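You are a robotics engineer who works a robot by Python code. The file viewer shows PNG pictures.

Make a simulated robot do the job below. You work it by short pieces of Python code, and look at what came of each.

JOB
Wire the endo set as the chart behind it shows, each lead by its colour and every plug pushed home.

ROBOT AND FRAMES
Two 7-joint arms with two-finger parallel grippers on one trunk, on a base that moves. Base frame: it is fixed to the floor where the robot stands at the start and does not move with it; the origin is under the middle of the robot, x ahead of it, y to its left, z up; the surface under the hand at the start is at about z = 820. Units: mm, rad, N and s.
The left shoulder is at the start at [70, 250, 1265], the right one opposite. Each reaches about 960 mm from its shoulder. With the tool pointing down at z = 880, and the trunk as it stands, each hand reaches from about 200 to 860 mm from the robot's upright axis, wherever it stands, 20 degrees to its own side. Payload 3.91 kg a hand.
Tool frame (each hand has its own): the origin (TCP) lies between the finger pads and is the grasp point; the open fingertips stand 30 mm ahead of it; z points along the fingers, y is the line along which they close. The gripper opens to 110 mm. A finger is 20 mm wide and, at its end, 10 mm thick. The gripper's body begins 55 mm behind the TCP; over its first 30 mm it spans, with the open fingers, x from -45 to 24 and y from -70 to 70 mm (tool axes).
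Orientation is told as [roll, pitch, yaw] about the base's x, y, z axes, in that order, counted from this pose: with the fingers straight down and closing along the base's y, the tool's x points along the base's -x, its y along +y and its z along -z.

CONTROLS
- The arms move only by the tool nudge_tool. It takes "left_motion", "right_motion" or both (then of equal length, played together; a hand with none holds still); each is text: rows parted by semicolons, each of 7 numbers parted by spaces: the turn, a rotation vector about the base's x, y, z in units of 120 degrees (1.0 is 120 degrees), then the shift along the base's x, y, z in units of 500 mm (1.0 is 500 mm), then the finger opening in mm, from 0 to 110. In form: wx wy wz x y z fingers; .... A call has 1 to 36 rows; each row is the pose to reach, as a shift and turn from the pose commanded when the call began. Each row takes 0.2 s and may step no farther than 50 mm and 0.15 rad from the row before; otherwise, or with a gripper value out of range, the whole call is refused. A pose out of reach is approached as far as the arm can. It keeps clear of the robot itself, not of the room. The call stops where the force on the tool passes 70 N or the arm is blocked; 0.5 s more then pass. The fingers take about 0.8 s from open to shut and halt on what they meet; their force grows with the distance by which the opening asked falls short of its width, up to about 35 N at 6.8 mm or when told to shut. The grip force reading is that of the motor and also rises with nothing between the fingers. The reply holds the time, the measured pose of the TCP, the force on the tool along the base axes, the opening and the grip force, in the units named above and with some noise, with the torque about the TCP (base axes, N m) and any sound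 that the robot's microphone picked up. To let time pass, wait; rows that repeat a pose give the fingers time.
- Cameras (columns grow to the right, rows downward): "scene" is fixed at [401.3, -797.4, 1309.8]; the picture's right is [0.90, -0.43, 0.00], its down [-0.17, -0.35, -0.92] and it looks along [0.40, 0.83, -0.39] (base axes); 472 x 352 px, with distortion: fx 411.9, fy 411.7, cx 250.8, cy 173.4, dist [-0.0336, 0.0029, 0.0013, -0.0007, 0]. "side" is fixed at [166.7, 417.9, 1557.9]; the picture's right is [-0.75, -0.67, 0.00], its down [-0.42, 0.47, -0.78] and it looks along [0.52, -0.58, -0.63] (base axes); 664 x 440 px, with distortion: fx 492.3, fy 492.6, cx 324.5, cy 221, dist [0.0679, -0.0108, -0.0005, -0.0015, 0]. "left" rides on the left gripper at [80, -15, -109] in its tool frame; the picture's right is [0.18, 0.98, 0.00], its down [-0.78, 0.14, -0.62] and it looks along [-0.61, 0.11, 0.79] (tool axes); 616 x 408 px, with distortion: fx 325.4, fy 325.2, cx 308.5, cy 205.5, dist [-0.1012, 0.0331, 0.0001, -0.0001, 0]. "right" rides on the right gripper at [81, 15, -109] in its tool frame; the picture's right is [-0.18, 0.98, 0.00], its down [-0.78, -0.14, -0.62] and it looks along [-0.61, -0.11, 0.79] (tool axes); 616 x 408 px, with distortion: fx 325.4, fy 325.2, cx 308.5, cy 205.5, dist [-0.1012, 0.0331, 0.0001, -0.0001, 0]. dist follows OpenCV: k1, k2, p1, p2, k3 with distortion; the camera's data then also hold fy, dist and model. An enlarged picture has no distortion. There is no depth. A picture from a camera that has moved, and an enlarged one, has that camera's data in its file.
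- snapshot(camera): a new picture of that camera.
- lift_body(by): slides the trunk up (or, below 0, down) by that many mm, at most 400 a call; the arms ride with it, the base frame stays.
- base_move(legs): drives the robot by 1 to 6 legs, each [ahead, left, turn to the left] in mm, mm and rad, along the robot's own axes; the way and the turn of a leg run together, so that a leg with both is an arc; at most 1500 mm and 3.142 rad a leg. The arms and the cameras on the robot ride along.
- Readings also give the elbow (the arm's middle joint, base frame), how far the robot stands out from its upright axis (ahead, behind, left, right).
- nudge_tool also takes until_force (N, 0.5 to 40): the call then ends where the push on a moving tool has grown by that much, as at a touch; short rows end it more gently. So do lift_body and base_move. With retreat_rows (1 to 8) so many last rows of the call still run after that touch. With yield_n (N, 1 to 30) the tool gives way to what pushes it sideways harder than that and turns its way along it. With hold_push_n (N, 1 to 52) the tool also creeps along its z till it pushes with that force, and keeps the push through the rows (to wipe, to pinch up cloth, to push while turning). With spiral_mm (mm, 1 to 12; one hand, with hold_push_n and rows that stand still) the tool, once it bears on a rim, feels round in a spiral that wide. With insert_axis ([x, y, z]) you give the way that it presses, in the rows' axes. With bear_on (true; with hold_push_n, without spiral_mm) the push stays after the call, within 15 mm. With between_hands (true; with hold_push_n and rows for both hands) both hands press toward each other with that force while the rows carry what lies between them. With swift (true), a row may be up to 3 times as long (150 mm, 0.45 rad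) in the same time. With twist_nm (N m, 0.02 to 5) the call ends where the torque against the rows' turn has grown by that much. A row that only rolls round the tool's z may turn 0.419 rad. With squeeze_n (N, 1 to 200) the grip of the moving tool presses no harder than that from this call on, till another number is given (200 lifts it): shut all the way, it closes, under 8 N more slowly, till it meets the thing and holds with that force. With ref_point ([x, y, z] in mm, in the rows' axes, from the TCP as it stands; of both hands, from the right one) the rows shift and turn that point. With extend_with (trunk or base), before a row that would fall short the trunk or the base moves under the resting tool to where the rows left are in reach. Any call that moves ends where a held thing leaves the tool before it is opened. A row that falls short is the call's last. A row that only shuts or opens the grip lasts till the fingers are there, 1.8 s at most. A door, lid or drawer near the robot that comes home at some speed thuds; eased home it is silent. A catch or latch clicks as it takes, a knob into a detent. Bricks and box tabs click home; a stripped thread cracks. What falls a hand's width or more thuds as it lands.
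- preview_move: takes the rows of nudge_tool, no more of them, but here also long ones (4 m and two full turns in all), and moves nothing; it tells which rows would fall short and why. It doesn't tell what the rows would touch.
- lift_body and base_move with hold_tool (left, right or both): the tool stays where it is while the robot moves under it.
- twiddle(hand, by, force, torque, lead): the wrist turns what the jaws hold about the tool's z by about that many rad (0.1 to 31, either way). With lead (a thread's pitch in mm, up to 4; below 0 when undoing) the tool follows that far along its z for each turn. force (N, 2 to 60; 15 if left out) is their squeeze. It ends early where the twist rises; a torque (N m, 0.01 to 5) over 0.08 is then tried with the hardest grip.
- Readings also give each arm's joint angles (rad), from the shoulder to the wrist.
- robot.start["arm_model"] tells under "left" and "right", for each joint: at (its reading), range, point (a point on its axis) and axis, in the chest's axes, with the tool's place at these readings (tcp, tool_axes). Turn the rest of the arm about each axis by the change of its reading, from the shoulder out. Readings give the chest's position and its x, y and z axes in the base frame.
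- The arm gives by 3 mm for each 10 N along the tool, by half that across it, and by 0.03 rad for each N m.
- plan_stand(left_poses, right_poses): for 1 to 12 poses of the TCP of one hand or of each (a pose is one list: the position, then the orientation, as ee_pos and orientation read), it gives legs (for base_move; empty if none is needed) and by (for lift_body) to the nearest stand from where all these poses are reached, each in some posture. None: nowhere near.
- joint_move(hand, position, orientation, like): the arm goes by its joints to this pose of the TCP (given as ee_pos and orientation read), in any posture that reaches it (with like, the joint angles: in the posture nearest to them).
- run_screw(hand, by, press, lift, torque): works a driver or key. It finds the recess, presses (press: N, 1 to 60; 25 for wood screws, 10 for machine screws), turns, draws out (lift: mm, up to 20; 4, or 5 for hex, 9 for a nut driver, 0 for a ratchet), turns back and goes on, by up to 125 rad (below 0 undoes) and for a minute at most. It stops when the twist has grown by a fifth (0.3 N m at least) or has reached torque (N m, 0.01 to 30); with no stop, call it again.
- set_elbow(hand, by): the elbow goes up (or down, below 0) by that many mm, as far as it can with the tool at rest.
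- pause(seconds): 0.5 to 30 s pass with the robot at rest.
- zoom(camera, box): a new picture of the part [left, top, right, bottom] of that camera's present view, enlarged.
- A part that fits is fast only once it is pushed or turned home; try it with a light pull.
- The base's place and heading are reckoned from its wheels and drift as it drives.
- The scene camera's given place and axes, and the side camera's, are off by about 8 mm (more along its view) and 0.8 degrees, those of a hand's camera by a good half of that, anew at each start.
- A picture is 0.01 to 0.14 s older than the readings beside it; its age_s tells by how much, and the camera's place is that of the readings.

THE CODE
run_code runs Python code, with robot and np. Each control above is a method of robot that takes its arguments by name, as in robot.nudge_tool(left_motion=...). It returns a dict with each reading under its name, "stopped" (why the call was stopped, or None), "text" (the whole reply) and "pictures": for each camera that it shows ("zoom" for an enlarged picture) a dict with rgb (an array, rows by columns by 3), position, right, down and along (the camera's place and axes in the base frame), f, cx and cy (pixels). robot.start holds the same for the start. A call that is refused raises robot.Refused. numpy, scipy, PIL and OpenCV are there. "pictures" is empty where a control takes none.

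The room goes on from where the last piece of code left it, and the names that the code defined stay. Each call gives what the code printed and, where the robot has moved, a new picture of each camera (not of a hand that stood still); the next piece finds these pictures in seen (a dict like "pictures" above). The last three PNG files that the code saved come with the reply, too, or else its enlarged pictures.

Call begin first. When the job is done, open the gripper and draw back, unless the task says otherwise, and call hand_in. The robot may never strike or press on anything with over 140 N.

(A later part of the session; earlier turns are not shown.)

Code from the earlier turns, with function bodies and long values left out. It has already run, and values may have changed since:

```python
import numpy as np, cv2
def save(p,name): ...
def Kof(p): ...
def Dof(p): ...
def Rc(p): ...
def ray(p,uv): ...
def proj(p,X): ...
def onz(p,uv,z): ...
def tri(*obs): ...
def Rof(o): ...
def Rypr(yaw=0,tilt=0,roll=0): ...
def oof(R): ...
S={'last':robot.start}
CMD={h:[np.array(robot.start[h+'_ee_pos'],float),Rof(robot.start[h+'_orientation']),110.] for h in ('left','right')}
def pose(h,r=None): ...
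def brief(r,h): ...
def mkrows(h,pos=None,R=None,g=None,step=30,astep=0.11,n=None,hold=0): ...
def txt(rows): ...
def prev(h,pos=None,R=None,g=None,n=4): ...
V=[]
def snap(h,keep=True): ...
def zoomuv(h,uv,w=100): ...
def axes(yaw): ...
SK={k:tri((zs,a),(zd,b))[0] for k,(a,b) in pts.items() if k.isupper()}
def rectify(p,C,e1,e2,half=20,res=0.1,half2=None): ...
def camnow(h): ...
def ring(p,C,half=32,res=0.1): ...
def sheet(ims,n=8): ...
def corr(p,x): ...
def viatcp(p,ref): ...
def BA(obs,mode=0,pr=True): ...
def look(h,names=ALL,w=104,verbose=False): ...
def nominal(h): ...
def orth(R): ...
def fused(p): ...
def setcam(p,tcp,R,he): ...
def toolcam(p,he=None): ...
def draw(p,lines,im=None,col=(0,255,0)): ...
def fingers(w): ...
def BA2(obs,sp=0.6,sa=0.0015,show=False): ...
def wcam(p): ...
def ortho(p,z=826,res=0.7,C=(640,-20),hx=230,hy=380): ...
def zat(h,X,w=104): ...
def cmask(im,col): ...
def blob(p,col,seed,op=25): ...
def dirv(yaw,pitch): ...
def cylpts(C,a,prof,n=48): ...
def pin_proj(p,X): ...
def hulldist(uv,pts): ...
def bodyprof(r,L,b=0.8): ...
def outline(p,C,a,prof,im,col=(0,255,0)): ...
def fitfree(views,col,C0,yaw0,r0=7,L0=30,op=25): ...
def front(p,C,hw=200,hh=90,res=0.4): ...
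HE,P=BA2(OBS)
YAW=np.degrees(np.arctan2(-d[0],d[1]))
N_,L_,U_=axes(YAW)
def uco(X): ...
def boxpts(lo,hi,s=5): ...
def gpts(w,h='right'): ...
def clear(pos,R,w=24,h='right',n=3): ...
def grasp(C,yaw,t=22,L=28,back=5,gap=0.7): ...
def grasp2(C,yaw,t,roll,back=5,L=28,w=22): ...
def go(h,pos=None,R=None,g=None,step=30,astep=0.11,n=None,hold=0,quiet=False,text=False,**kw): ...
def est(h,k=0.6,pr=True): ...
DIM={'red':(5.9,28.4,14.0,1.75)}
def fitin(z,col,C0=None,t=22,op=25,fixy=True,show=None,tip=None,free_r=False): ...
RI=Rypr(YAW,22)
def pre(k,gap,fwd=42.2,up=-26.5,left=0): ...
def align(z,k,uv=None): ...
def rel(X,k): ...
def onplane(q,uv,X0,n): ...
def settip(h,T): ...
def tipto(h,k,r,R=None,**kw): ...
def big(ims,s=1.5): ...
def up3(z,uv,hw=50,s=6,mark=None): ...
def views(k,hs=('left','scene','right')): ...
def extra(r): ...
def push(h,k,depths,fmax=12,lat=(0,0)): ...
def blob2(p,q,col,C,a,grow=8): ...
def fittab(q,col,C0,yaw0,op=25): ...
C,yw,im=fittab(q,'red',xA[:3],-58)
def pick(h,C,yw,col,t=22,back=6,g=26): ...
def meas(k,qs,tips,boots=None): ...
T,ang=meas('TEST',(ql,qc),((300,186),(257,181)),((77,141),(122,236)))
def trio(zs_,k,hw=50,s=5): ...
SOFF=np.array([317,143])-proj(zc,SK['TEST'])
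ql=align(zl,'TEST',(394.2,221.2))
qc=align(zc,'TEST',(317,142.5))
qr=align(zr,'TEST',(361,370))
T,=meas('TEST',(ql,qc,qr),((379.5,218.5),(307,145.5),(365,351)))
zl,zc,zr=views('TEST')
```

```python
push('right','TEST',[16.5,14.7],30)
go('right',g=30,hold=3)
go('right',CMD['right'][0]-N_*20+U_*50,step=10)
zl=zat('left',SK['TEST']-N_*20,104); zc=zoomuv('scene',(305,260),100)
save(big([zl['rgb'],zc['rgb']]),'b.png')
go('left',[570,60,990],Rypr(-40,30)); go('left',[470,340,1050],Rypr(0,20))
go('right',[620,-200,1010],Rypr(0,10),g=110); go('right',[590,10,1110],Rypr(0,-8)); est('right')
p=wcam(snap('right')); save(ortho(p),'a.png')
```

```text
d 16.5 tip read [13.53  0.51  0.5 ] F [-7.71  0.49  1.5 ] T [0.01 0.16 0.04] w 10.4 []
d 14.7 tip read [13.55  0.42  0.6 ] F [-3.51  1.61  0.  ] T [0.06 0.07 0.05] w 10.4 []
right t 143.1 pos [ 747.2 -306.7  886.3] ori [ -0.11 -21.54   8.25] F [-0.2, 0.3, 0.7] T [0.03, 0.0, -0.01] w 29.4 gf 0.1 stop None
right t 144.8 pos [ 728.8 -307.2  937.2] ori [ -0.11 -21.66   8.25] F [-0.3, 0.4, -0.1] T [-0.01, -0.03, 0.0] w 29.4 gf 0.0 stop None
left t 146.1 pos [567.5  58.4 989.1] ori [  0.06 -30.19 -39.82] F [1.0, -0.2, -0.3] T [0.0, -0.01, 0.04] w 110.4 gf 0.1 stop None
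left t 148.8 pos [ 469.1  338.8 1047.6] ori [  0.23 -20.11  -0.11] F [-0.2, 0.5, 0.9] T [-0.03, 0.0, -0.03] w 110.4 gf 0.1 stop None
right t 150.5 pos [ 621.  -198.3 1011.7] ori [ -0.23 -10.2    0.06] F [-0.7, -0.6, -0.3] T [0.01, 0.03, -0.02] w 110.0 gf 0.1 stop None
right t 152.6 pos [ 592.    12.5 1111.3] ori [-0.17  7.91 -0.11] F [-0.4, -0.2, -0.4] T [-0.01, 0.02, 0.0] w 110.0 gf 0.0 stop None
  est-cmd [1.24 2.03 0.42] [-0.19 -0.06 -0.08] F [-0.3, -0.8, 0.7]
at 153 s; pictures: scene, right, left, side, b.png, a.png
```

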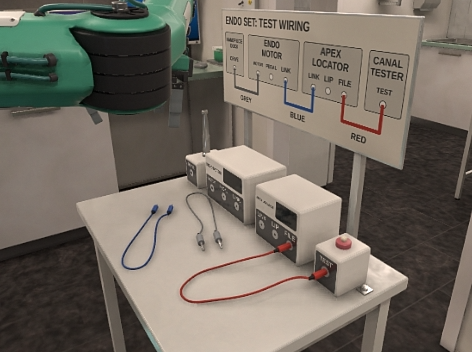

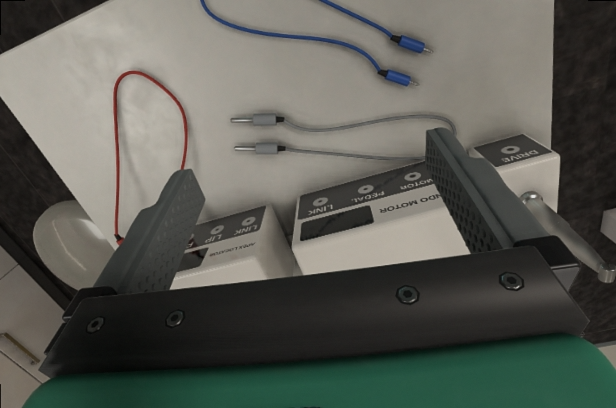

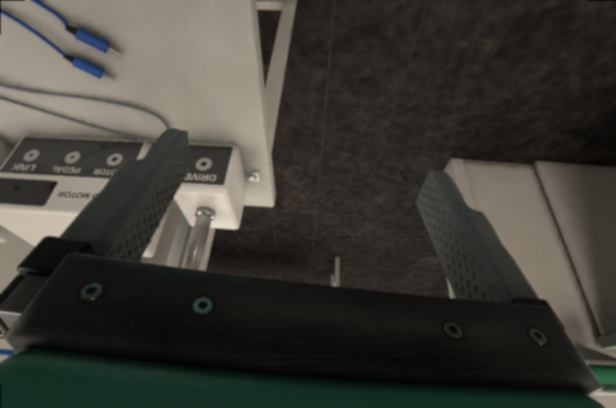

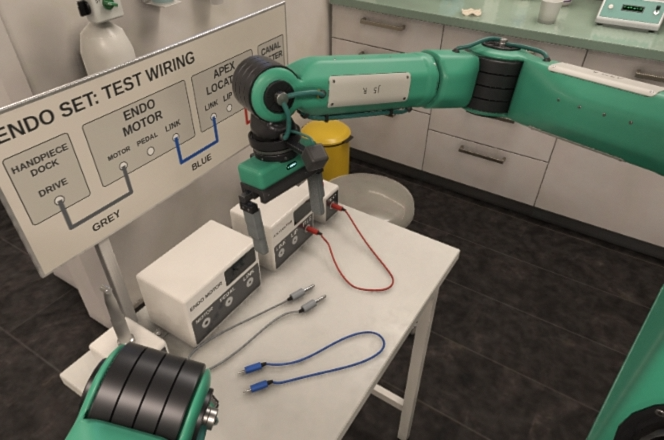

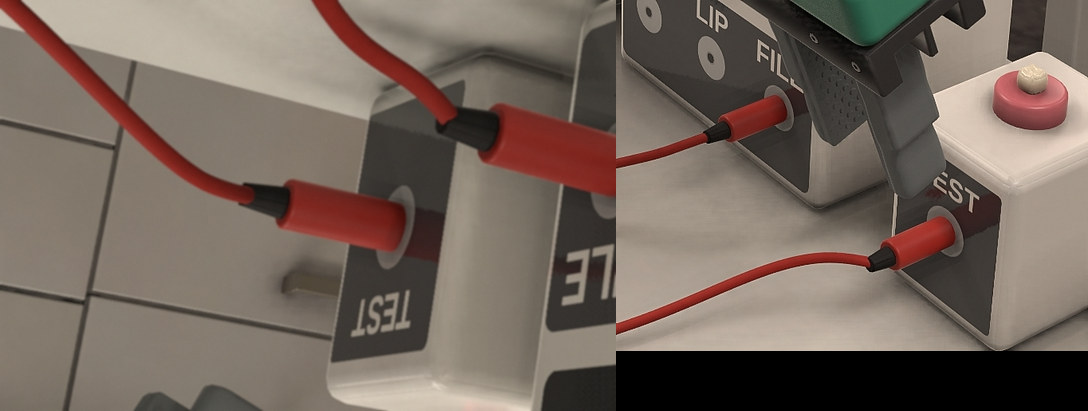

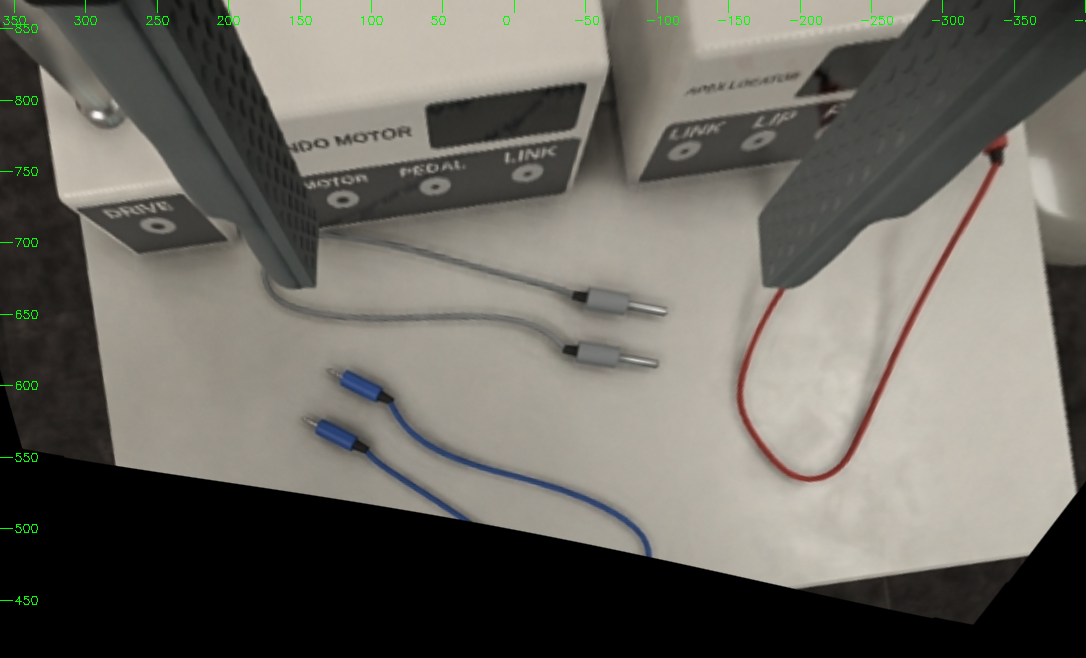

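```python
GV=[]
for pos,R in [([640,-62,965],Rypr(-5,5)),([645,-70,975],Rypr(-85,12))]:
    print(clear(np.array(pos),R,110)); go('right',pos,R); est('right')
    GV.append(wcam(zat('right',[640,-72,828],200)))
save(big([z['rgb'] for z in GV]),'a.png')
save(big([cmask(z['rgb'],'grey').astype('u1')[...,None].repeat(3,2)*255 for z in GV]),'b.png')
p=toolcam(camnow('right'))
for uv in ((80,297),(530,247),(42,377),(590,335)): print(onplane(p,uv,np.array([24,0,0]),np.array([1,0,0])))
```

```text
[(71.8, 'fing', 'motor'), (90.3, 'body1', 'motor'), (99.2, 'fing', 'apex')]
right t 154.8 pos [640.8 -59.4 964.8] ori [ 0.17 -4.93 -4.93] F [0.3, -0.5, -0.3] T [0.02, 0.0, 0.01] w 110.0 gf 0.1 stop None
  est-cmd [0.24 3.52 0.22] [0.16 0.07 0.05] F [0.3, -0.1, -0.1]
[(30.0, 'fing', 'apex'), (34.3, 'fing', 'motor'), (82.3, 'body1', 'motor')]
right t 158.8 pos [644.4 -72.4 974.8] ori [ -0.29 -12.15 -85.03] F [0.4, 0.5, -0.5] T [0.0, 0.01, 0.0] w 110.0 gf 0.1 stop None
  est-cmd [-0.38 -2.46  0.56] [-0.18  0.26 -0.  ] F [0.5, 0.7, -0.1]
[ 24.   -55.29 -55.81]
[ 24.    53.6  -56.66]
[ 24.   -51.87 -76.49]
[ 24.    53.17 -77.36]
at 159 s; pictures: scene, right, side, a.png, b.png
```

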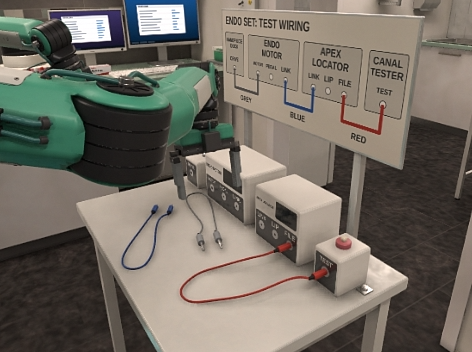

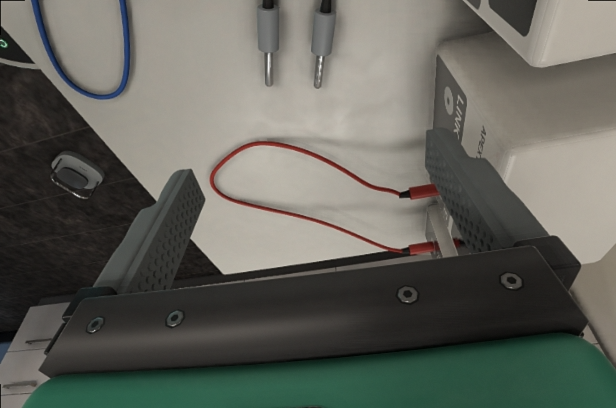

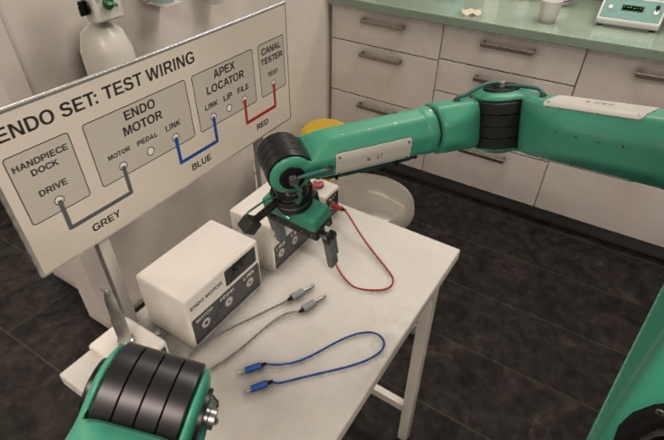

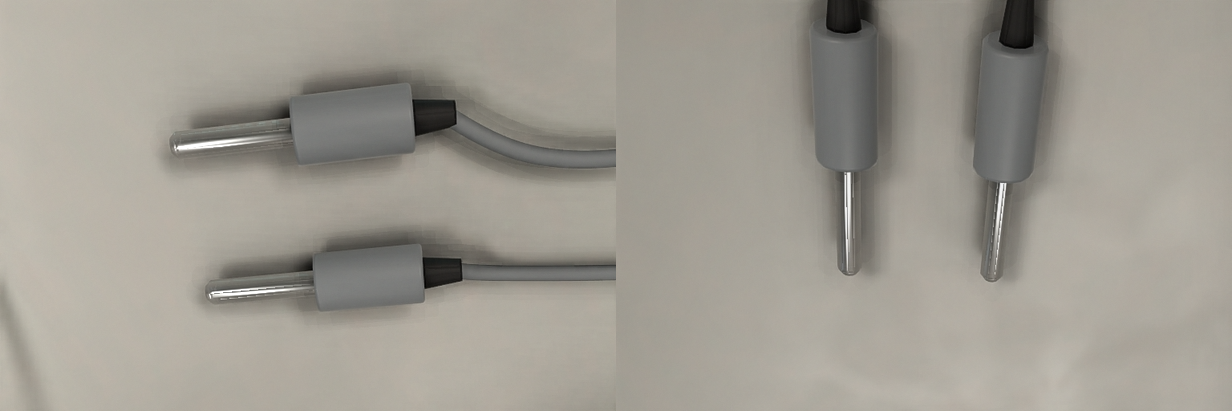

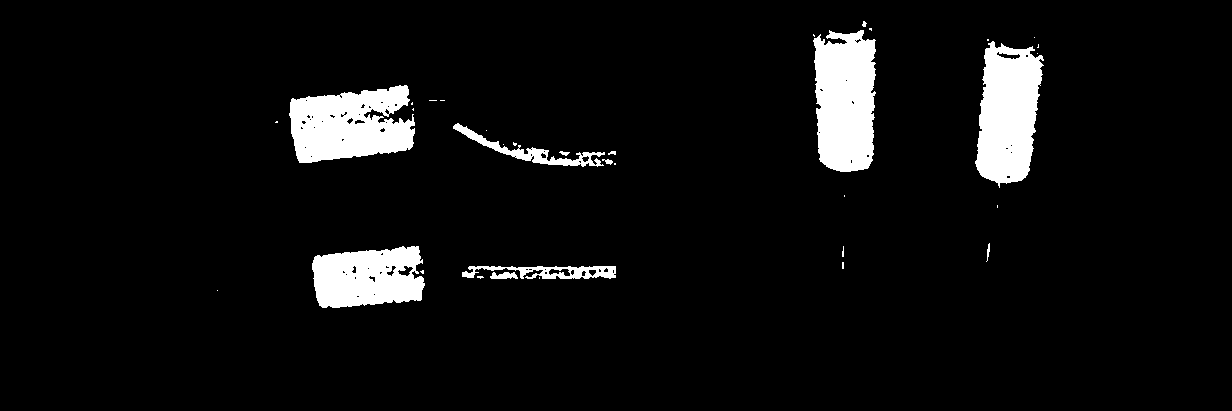

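```python
def cmask(im,col):
    f=cv2.GaussianBlur(im.astype('f4'),(0,0),0.8); R,G,B=f[...,0],f[...,1],f[...,2]
    if col=='red': return (R-G>40)&(R>1.45*G)
    if col=='blue': return (B-R>22)&(B>1.3*R)
    if col=='grey': return (B>0.955*R)&(G>50)&(G<150)
c2=tri((GV[0],(352,124)),(GV[1],(229,98)))[0]; c1=tri((GV[0],(369,277)),(GV[1],(394,110)))[0]
x1=fitfree(GV,'grey',c1,-101,8,28); x2=fitfree(GV,'grey',c2,-101,8,28)
for x,t in ((x1,tri((GV[0],(205,293)),(GV[1],(375,281)))),(x2,tri((GV[0],(169,145)),(GV[1],(233,276))))):
    print(t,(t[0]-x[:3])@dirv(x[3],x[4]))
ims=[]
for p in GV:
    im=p['rgb'].copy()
    for x in (x1,x2): outline(p,x[:3],dirv(x[3],x[4]),bodyprof(x[5],x[6]),im)
    ims.append(im)
save(np.hstack(ims),'a.png')
def gpts(w,h='right'):
    s=1 if h=='right' else -1; hw=max(57,w/2+15)
    return {'fing':np.vstack([boxpts([-10,k*w/2,0],[10,k*w/2+1,30])+[0,k*d,0] for k in(-1,1) for d in(0,11)]+[boxpts([-12,k*w/2,-55],[12,k*w/2+1,0])+[0,k*d,0] for k in(-1,1) for d in(0,20)]),
     'body1':boxpts([-45,-hw,-85],[24,hw,-55]),'body2':boxpts([-52,-60,-135],[40,60,-85]),'cam':boxpts([24,s*15-30,-145],[105,s*15+30,-92]),'wrist':boxpts([-55,-55,-250],[55,55,-135],10)}
for yw in (-101,-96,-91):
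    print(yw,clear(*grasp(x1[:3],yw,22,28,6),28,n=5))
```

```text
C [660.66 -63.33 826.6 ] yaw,pitch [-100.71    4.27] r,L [ 7.19 28.53] rms 2.0770555842164593
C [623.12 -56.79 826.29] yaw,pitch [-100.13    5.4 ] r,L [ 7.23 28.47] rms 1.8423108212039627
(array([ 653.1 , -106.05,  827.57]), array([0.69, 0.69])) 43.33451629691382
(array([615.7 , -99.81, 828.59]), array([0.83, 0.83])) 43.68138867634719
-101 [(-14.7, 'cam', 'motor'), (-6.9, 'body2', 'motor'), (3.3, 'body1', 'motor'), (11.8, 'wrist', 'motor'), (24.8, 'body2', 'apex')]
-96 [(-3.8, 'cam', 'motor'), (-1.4, 'body2', 'motor'), (7.4, 'body1', 'motor'), (11.8, 'wrist', 'motor'), (25.1, 'body2', 'apex')]
-91 [(5.0, 'body2', 'motor'), (8.8, 'cam', 'motor'), (12.1, 'body1', 'motor'), (13.5, 'wrist', 'motor'), (26.7, 'body2', 'apex')]
at 159 s; pictures: a.png
```

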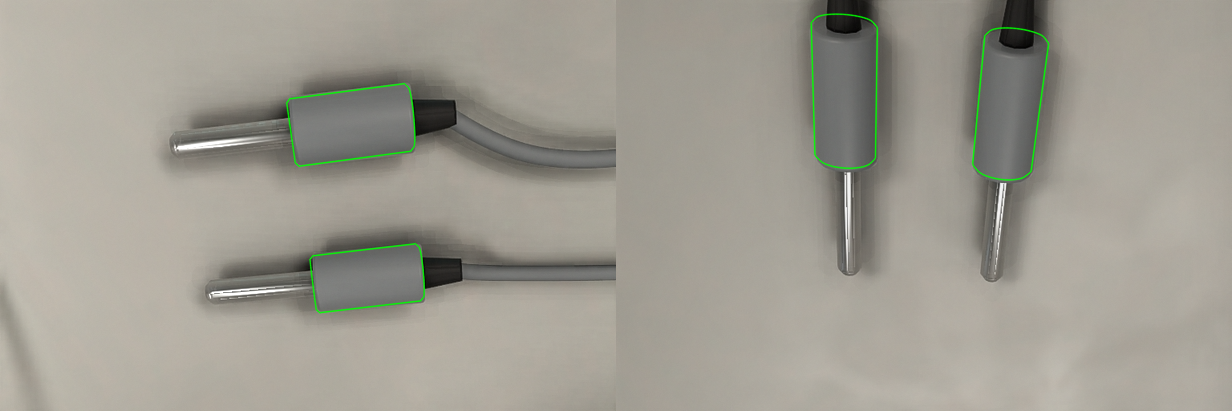

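```python
DIM['grey']=(7.3,28.2,29.6,3.17)
for yw,ro in ((-96,5),(-94,5),(-92,5),(-94,7)):
    print(yw,ro,clear(*grasp2(x1[:3],yw,22,ro,6,28,26),26,n=4))
gp,gR=grasp2(x1[:3],-93,22,5,6,28,26); print(gp,np.degrees(oof(gR)))
prev('right',gp,gR)
pD=pre('DRIVE',-30,56,-25); print(pD,clear(pD,RI,14),clear(pre('MOTOR',-30,56,-25),RI,14)); prev('right',pD,RI,n=8)
```

```text
-96 5 [(5.8, 'cam', 'motor'), (8.4, 'body2', 'motor'), (15.7, 'body1', 'motor'), (20.2, 'wrist', 'motor')]
-94 5 [(10.9, 'cam', 'motor'), (11.0, 'body2', 'motor'), (17.6, 'body1', 'motor'), (22.0, 'wrist', 'motor')]
-92 5 [(13.5, 'body2', 'motor'), (15.6, 'cam', 'motor'), (19.1, 'body1', 'motor'), (24.3, 'wrist', 'motor')]
-94 7 [(13.5, 'cam', 'motor'), (14.3, 'body2', 'motor'), (20.1, 'body1', 'motor'), (26.6, 'wrist', 'motor')]
[659.08 -50.72 854.15] [  5.39 -21.91 -95.02]
every row is in reach
[672.46 229.04 884.26] [(5.5, 'fing', 'dock'), (19.9, 'body1', 'piece'), (24.6, 'body2', 'piece')] [(5.5, 'fing', 'motor'), (8.6, 'body1', 'motor'), (38.4, 'body2', 'motor')]
every row is in reach
at 159 s; pictures: scene, side
```

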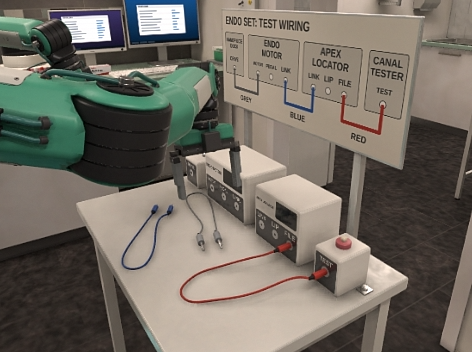

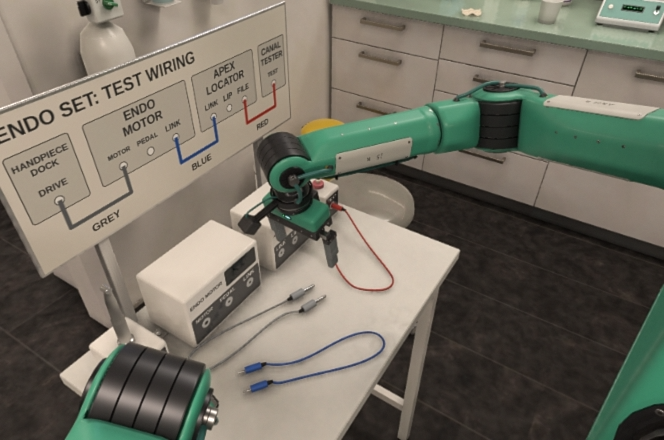

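```python
go('right',gp+[-10,0,90],gR,g=26); est('right')
go('right',gp+[-2,0,40],gR,step=10,until_force=6); est('right')
q=wcam(zat('right',x1[:3],170)); C,yw,im=fittab(q,'grey',x1[:3],-101)
gp,gR=grasp2(C,-93,22,5,6,28,26); draw(q,[gp+np.array(l)@gR.T for l in fingers(26)],im,(255,128,0)); save(im,'a.png'); print(gp)
```

```text
right t 160.3 pos [647.9 -50.5 945.6] ori [  5.5  -22.23 -95.4 ] F [-0.4, -0.3, 0.3] T [0.0, 0.02, -0.01] w 26.4 gf 0.1 stop None
  est-cmd [-1.59 -0.45  1.02] [-0.23 -0.14 -0.15] F [-0.2, -0.1, 1.3]
right t 163.3 pos [657.7 -50.8 893.2] ori [  5.33 -22.23 -95.11] F [-0.1, 0.5, -0.4] T [0.0, 0.06, -0.02] w 26.4 gf 0.1 stop None
  est-cmd [ 0.48 -1.   -0.96] [-0.29 -0.12 -0.1 ] F [-0.9, 0.0, -0.6]
C [661.01 -64.93 825.79] yaw -99.6 rms 1.88
[659.36 -52.32 854.15]
at 164 s; pictures: scene, right, side, a.png
```

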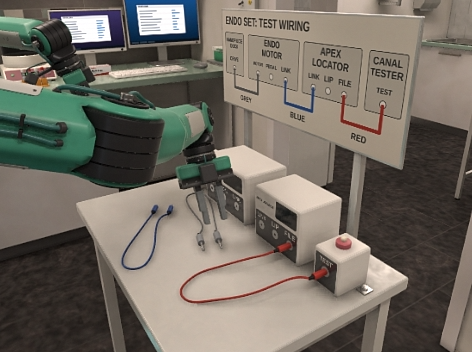

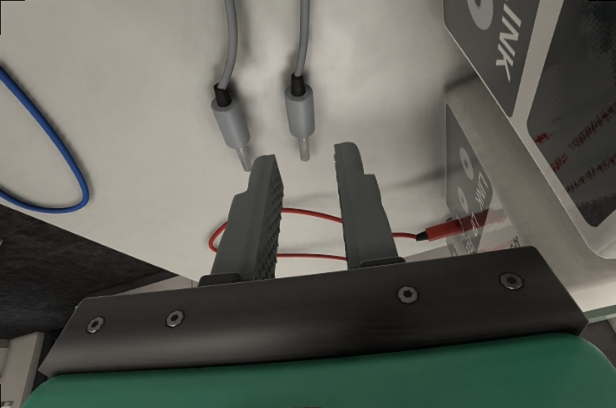

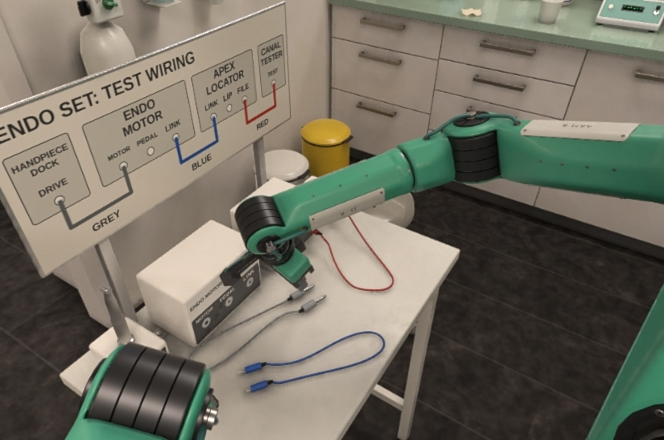

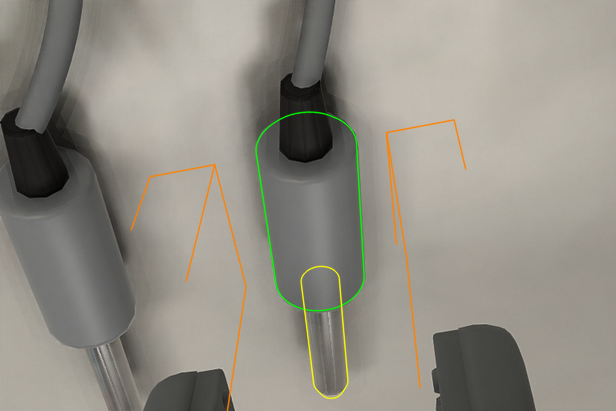

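```python
DIM['grey']=(7.05,28.2,29.6,3.17)
h='right'; gp=gp+[0.3,0.5,0]
go(h,gp+[0,0,22],g=24,step=8,until_force=5)
rr=go(h,gp+[0,0,4],step=4,until_force=4); est(h)
if not rr['stopped']:
    rr=go(h,gp+[0,0,-1],step=1,until_force=3)
    go(h,g=17,hold=2)
    rr=go(h,CMD[h][0]+[0,0,-5],step=1,until_force=3); print('touch',pose(h)[0]-gp)
    go(h,CMD[h][0]+[0,0,0.3],g=0,hold=4)
    z0=zoomuv('right',(305,170),130)
    go(h,CMD[h][0]+[-3,0,30],step=8)
    z1=zoomuv('right',(305,170),130); save(big([z0['rgb'],z1['rgb']]),'a.png')
```

```text
right t 165.0 pos [661.1 -52.2 876.2] ori [  5.56 -21.94 -95.05] F [0.4, -0.3, -0.3] T [-0.02, 0.03, 0.0] w 24.4 gf 0.1 stop None
right t 166.4 pos [658.5 -50.9 858.6] ori [  5.56 -21.94 -95.05] F [-0.2, -0.1, -0.9] T [0.01, 0.02, 0.01] w 24.4 gf 0.1 stop None
  est-cmd [-0.47 -0.38  0.34] [ 0.04 -0.11 -0.01] F [1.0, 0.5, -0.3]
right t 168.3 pos [661.2 -51.5 853.2] ori [  5.56 -21.94 -95.05] F [0.4, 0.5, 0.8] T [-0.01, 0.02, 0.02] w 24.3 gf 0.1 stop None
right t 169.0 pos [660.4 -51.5 852.7] ori [  5.33 -22.   -95.05] F [0.2, -0.5, -0.1] T [0.01, 0.0, -0.01] w 17.1 gf 0.0 stop None
NOTE: resync stopped in row 2 (right hand): the force on the tool changed by as much as was asked; the commanded pose now lies on the row's line, as far along as the tool got
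right t 170.0 pos [659.7 -50.4 852.2] ori [  5.33 -22.   -95.05] F [0.0, -1.0, 0.6] T [-0.01, 0.01, -0.02] w 17.2 gf 0.1 stop stopped in row 2 (right hand): the force on the tool changed by as much as was asked; the commanded pose now lies on the row's line, as far along as the tool got
touch [ 0.04  1.42 -1.95]
right t 171.4 pos [659.6 -50.7 851.8] ori [  5.33 -22.12 -95.05] F [1.0, 0.1, 0.1] T [0.04, 0.01, -0.01] w 13.4 gf 34.9 stop None
right t 172.5 pos [657.  -52.1 882.8] ori [  5.33 -22.12 -95.05] F [-0.8, 0.7, -0.1] T [0.01, 0.01, 0.0] w 13.4 gf 35.4 stop None
at 173 s; pictures: scene, right, side, a.png
```

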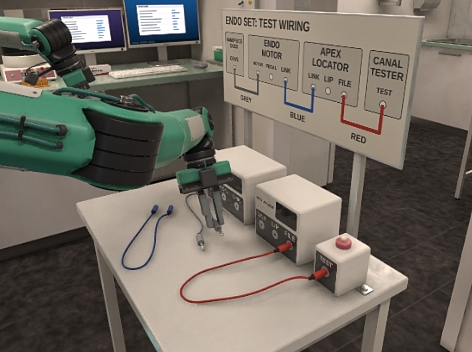

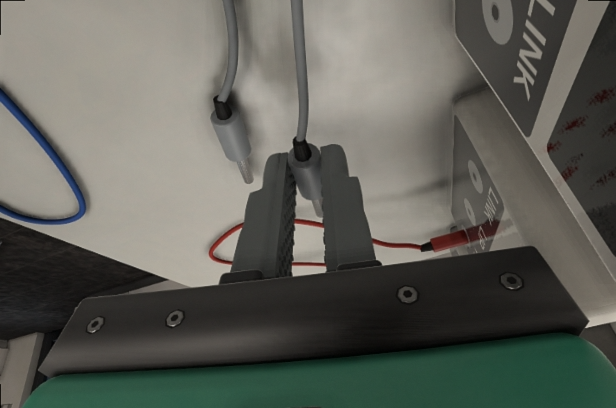

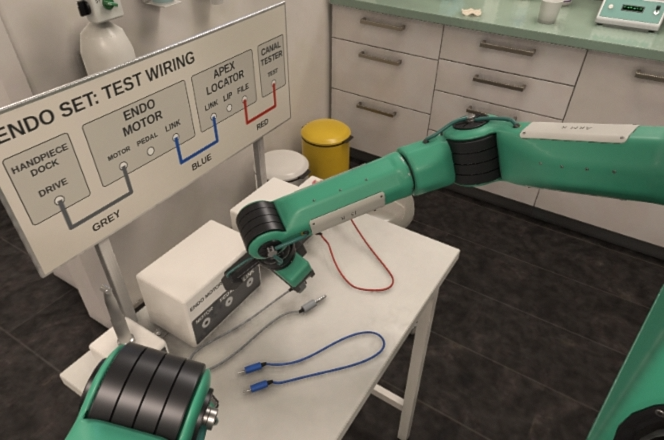

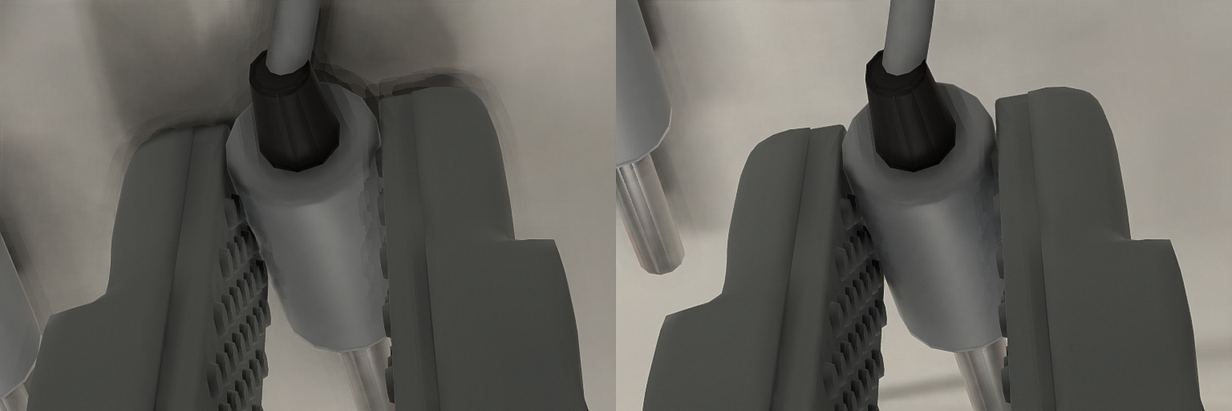

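```python
pl=snap('left'); save(big([V[0]['rgb'],pl['rgb']]),'a.png')
print(V[0]['hand'],V[0]['tcp'])
print(tri((wcam(V[0]),(488,163)),(wcam(pl),(455,159))))
print(tri((wcam(V[0]),(572,166)),(wcam(pl),(536,160))))
```

```text
left [ 541.   189.4 1000.3]
(array([1592.38, 1301.08, -116.66]), array([1.44, 1.44]))
(array([1441.77, 1693.12,  -64.42]), array([5.65, 5.65]))
at 173 s; pictures: a.png
```

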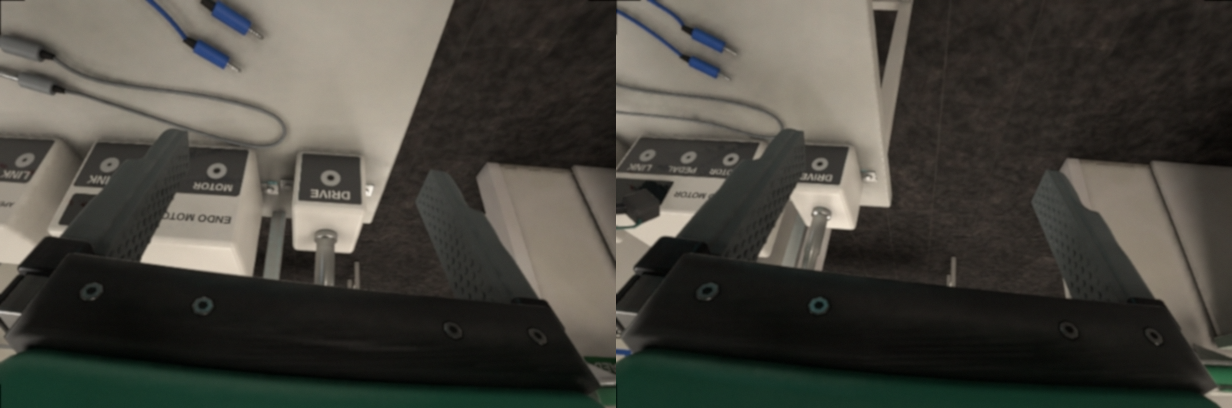

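```python
prev('left',[565,415,915],Rypr(-55,38))
go('left',[520,440,990],Rypr(-30,30)); go('left',[565,415,915],Rypr(-55,38)); est('left')
go('right',[630,-30,970],Rypr(-85,22),step=15,astep=0.08)
go('right',[605,70,990],Rypr(-45,22),step=15,astep=0.08)
```

```text
left hand would fall short: row 3, 4 (row 3: joint 7 at its end (1 is at the shoulder); short by 30.0 mm and 0.157 rad; another posture of the arm reaches the last pose; with extend_with the robot looks for a place from which the rows are in reach)
NOTE: resync None
left t 174.8 pos [513.8 428.9 994.2] ori [ -0.17 -29.11 -26.99] F [-0.3, 0.0, 0.1] T [0.03, -0.04, -0.02] w 110.4 gf 0.1 stop None
NOTE: resync None
left t 175.2 pos [514.9 426.9 993.5] ori [ -0.17 -29.11 -26.99] F [1.2, 1.1, 0.5] T [0.0, -0.01, -0.03] w 110.4 gf 0.0 stop None
  est-cmd [-0.32  0.43  0.09] [-0.01  0.02 -0.01] F [-0.7, 0.1, 0.8]
right t 177.6 pos [631.3 -30.7 971.8] ori [ -0.06 -21.83 -84.97] F [0.2, 0.3, 0.2] T [0.0, 0.06, 0.0] w 13.4 gf 35.2 stop None
right t 179.7 pos [605.6  68.9 991.3] ori [ -0.06 -21.89 -44.69] F [0.3, -0.2, 0.3] T [-0.05, 0.01, 0.01] w 13.3 gf 35.6 stop None
at 180 s; pictures: scene, right, left, side
```

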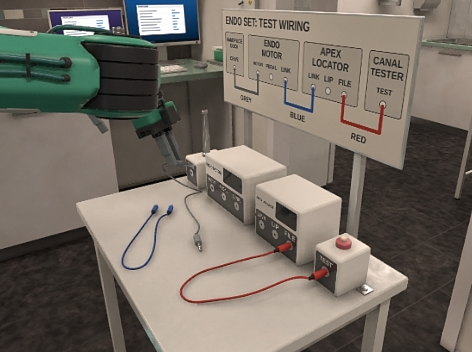

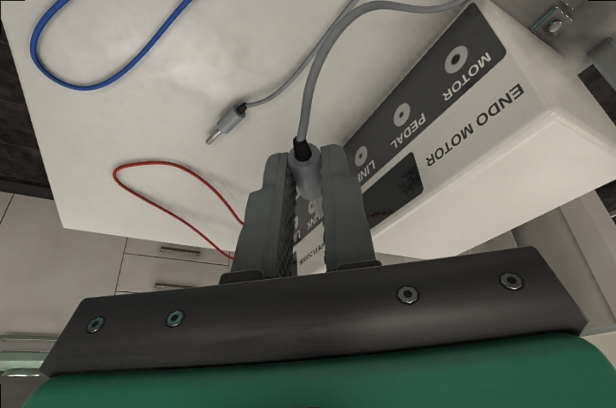

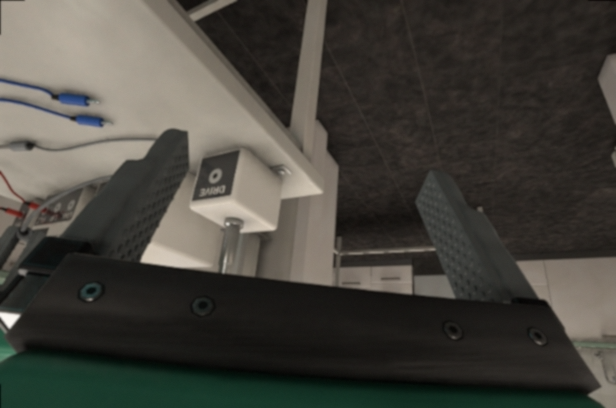

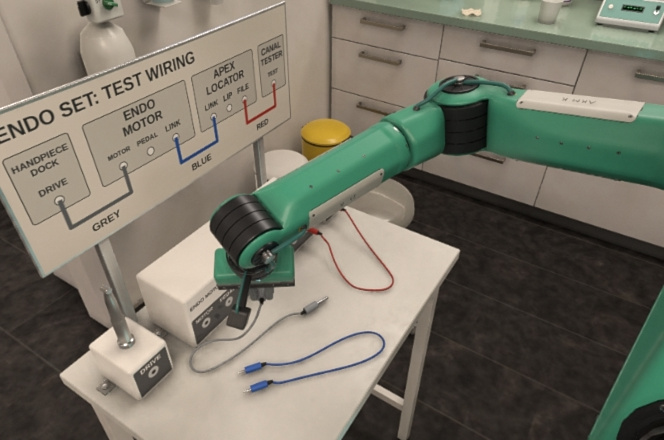

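```python
base=camnow('left')
for pos,R in [([640,410,925],Rypr(-25,30)),([620,390,910],Rypr(-25,35)),([620,400,910],Rypr(-15,35,-25)),([640,390,930],Rypr(-20,30,-25)),([600,380,920],Rypr(-35,35))]:
    q=setcam(base,np.array(pos,float),R,HE['left']); d=SK['DRIVE']-q['position']
    print(pos,proj(q,[SK['DRIVE'],SK['DRIVE']-N_*90]).ravel(),'heading %.0f elev %.0f dist %.0f'%(np.degrees(np.arctan2(d[1],d[0])),np.degrees(np.arcsin(d[2]/np.linalg.norm(d))),np.linalg.norm(d)),clear(np.array(pos),R,110,'left',1)); prev('left',pos,R)
```

```text
[640, 410, 925] [126.54 167.16   1.32  95.91] heading -51 elev -23 dist 296 [(95.1, 'fing', 'dock')]
every row is in reach
[620, 390, 910] [159.55 177.9   44.25 120.82] heading -45 elev -18 dist 289 [(94.6, 'fing', 'dock')]
every row is in reach
[620, 400, 910] [204.97 144.54 120.82  66.71] heading -51 elev -16 dist 305 [(105.9, 'fing', 'dock')]
left hand would fall short: row 1, 2, 3, 4 (row 1: joint 7 at its end (1 is at the shoulder); short by 28.0 mm and 0.087 rad; another posture of the arm reaches the last pose; with extend_with the robot looks for a place from which the rows are in reach)
[640, 390, 930] [221.51 137.47 141.28  50.33] heading -55 elev -23 dist 298 [(94.6, 'fing', 'dock')]
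left hand would fall short: row 1, 2, 3, 4 (row 1: joint 7 at its end (1 is at the shoulder); short by 33.0 mm and 0.087 rad; another posture of the arm reaches the last pose; with extend_with the robot looks for a place from which the rows are in reach)
[600, 380, 920] [220.23 185.94 125.6  142.54] heading -45 elev -19 dist 307 [(117.2, 'fing', 'dock')]
every row is in reach
at 180 s; pictures: scene, side
```

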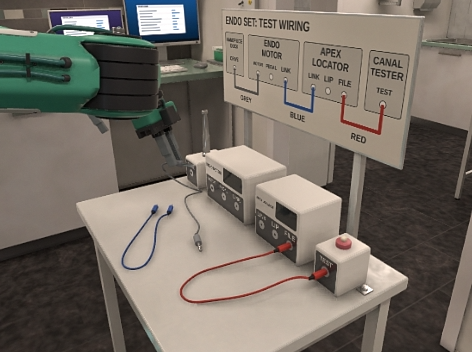

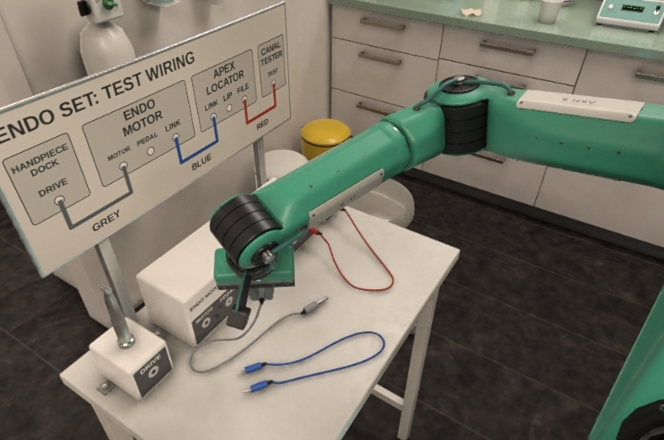

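```python
lp,lR=np.array([635,390,915.]),Rypr(-32,35)
prev('left',lp,lR); go('left',lp,lR,g=3); est('left')
go('right',[600,170,980],Rypr(-10,22),step=15,astep=0.08)
go('right',pre('DRIVE',25,56,-25)+[0,0,25],RI,step=12,astep=0.08)
go('right',pre('DRIVE',20,56,-25),RI,step=10); est('right')
zl=zat('left',SK['DRIVE']-N_*42,150); zc=zoomuv('scene',proj(robot.start['pictures']['scene'],SK['DRIVE']-N_*40),80); zd=zoomuv('side',proj(robot.start['pictures']['side'],SK['DRIVE']-N_*40),112); zr=zoomuv('right',(310,190),130)
save(big([zl['rgb'],zr['rgb']]),'a.png'); save(big([zd['rgb'],zc['rgb']]),'b.png')
```

```text
left hand would fall short: row 4 (row 4: joint 3, 7 at its end (1 is at the shoulder); short by 34.0 mm and 0.035 rad; another posture of the arm reaches the last pose; with extend_with the robot looks for a place from which the rows are in reach)
NOTE: resync None
left t 181.1 pos [605.5 401.4 936. ] ori [  0.17 -33.86 -30.94] F [0.5, 0.2, -1.1] T [-0.03, 0.0, 0.01] w 3.3 gf 0.1 stop None
  est-cmd [-1.   -0.06 -0.25] [0.67 1.03 0.9 ] F [0.1, 0.0, 0.0]
right t 183.6 pos [601.9 169.7 979.3] ori [ -0.17 -21.72 -10.03] F [-0.8, -0.5, -0.1] T [0.02, -0.02, -0.01] w 13.4 gf 35.0 stop None
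right t 185.8 pos [619.3 220.8 909. ] ori [  0.   -22.     8.48] F [0.3, -1.0, -0.3] T [-0.01, -0.03, -0.01] w 13.4 gf 34.8 stop None
right t 186.9 pos [625.2 221.  884.6] ori [  0.   -22.     8.37] F [-0.2, -0.5, 0.1] T [0.0, 0.01, 0.02] w 13.4 gf 35.2 stop None
  est-cmd [ 0.5  -1.65  1.18] [-0.01  0.08  0.23] F [0.1, 0.3, 0.1]
at 188 s; pictures: scene, right, left, side, a.png, b.png
```

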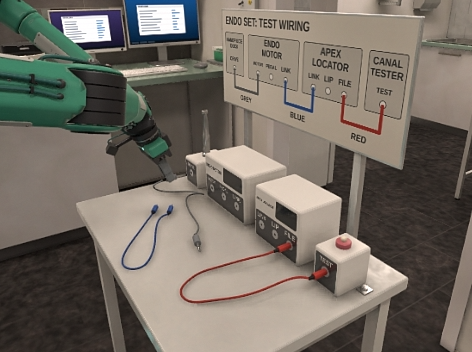

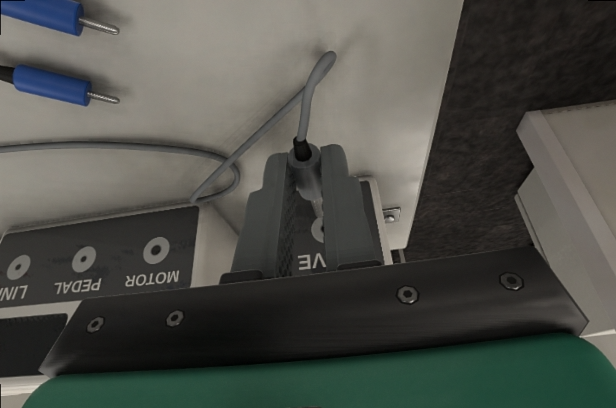

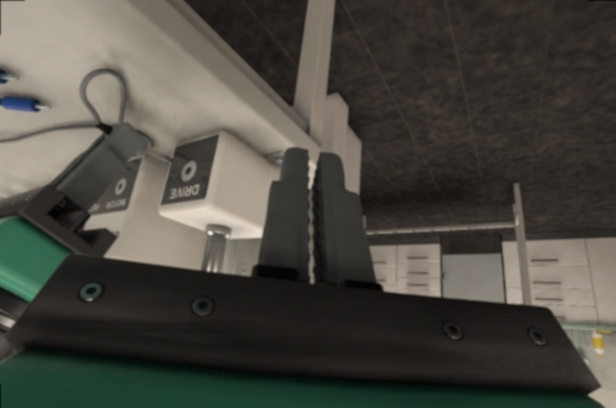

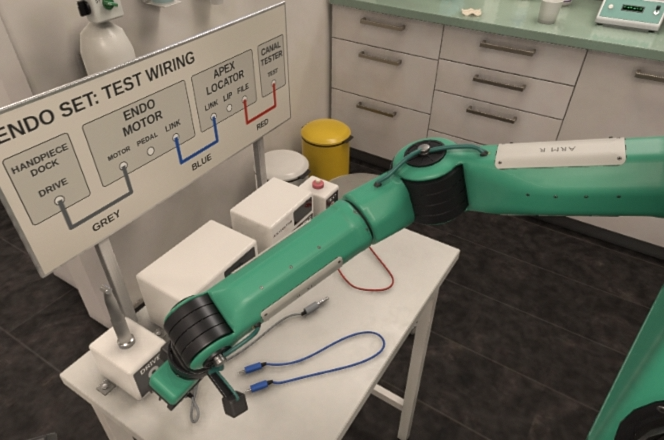

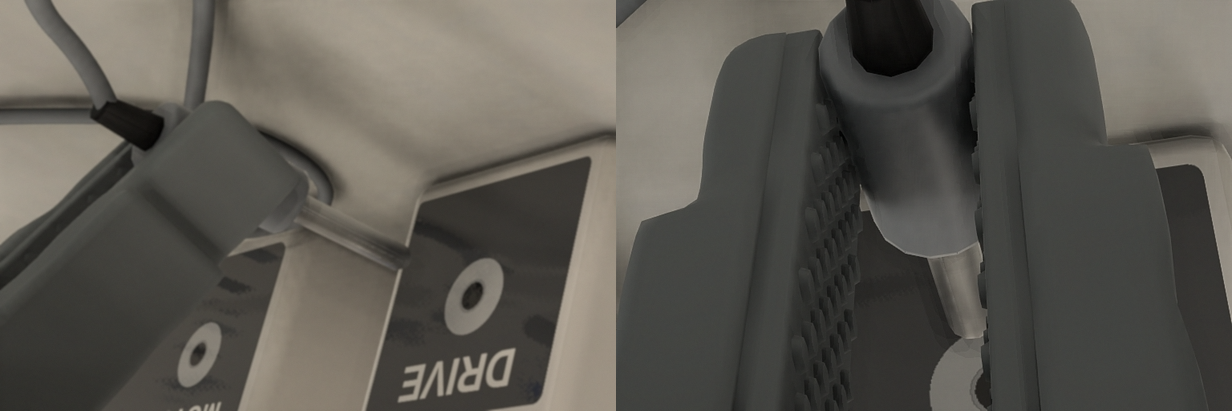

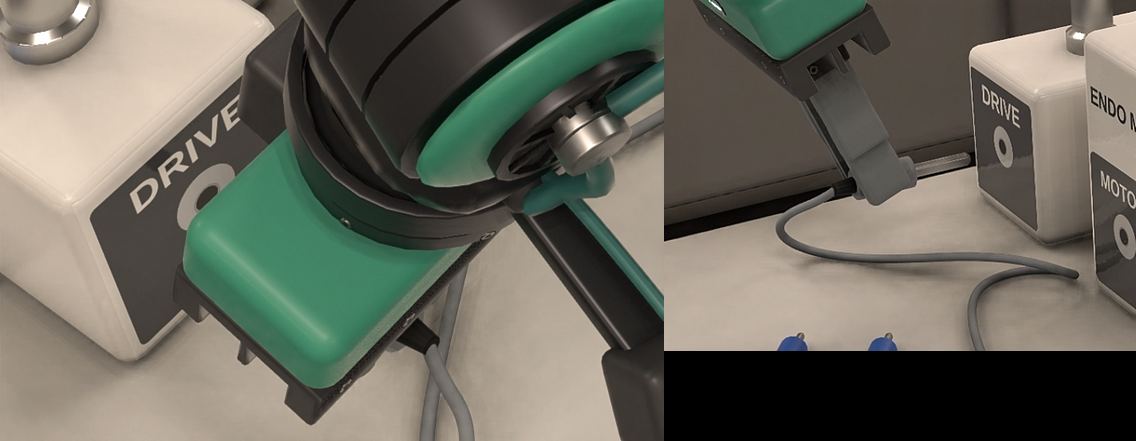

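```python
ql=align(zl,'DRIVE'); qc=align(zc,'DRIVE',(339,147))
T,ang=meas('DRIVE',(ql,qc),((408,261),(311,158)),((100,113),(171,191)))
save(big([up3(zl,(390,255),40,5,[proj(ql,T)]),up3(zl,(110,115),40,5,[(100,113)]),up3(zc,(315,155),40,5,[proj(qc,T),(339,147)]),up3(zc,(180,188),40,5,[(171,191)])]),'b.png')
settip('right',T)
tipto('right','DRIVE',[-5,0,0],Rypr(YAW,22-np.clip(ang[1],-3,3)),step=5); S['last']=robot.pause(seconds=0.5)
SOFF=np.array([339,147])-proj(zc,SK['DRIVE'])
zl,zc,_=views('DRIVE'); zr=zoomuv('right',(312,200),104)
save(trio((zl,zc,zr),'DRIVE',60,4),'a.png')
```

```text
ring left [473.11 295.76] sc 0.91 rad 10.22 e 0.03 shift [ 0.09 -0.63  0.3 ]
tip [-16.46  -3.    -1.31] [0.61 0.61]
boot [-85.56  -3.01  -0.3 ] [0.64 0.64] len 69.10413206026574 yaw,pitch [ 0.01 -0.84]
right t 188.4 pos [634.4 225.  885.1] ori [ -0.11 -22.52   7.91] F [0.6, 0.3, -0.3] T [0.01, -0.02, -0.02] w 13.4 gf 34.8 stop None
at 189 s; pictures: scene, right, side, b.png, a.png
```

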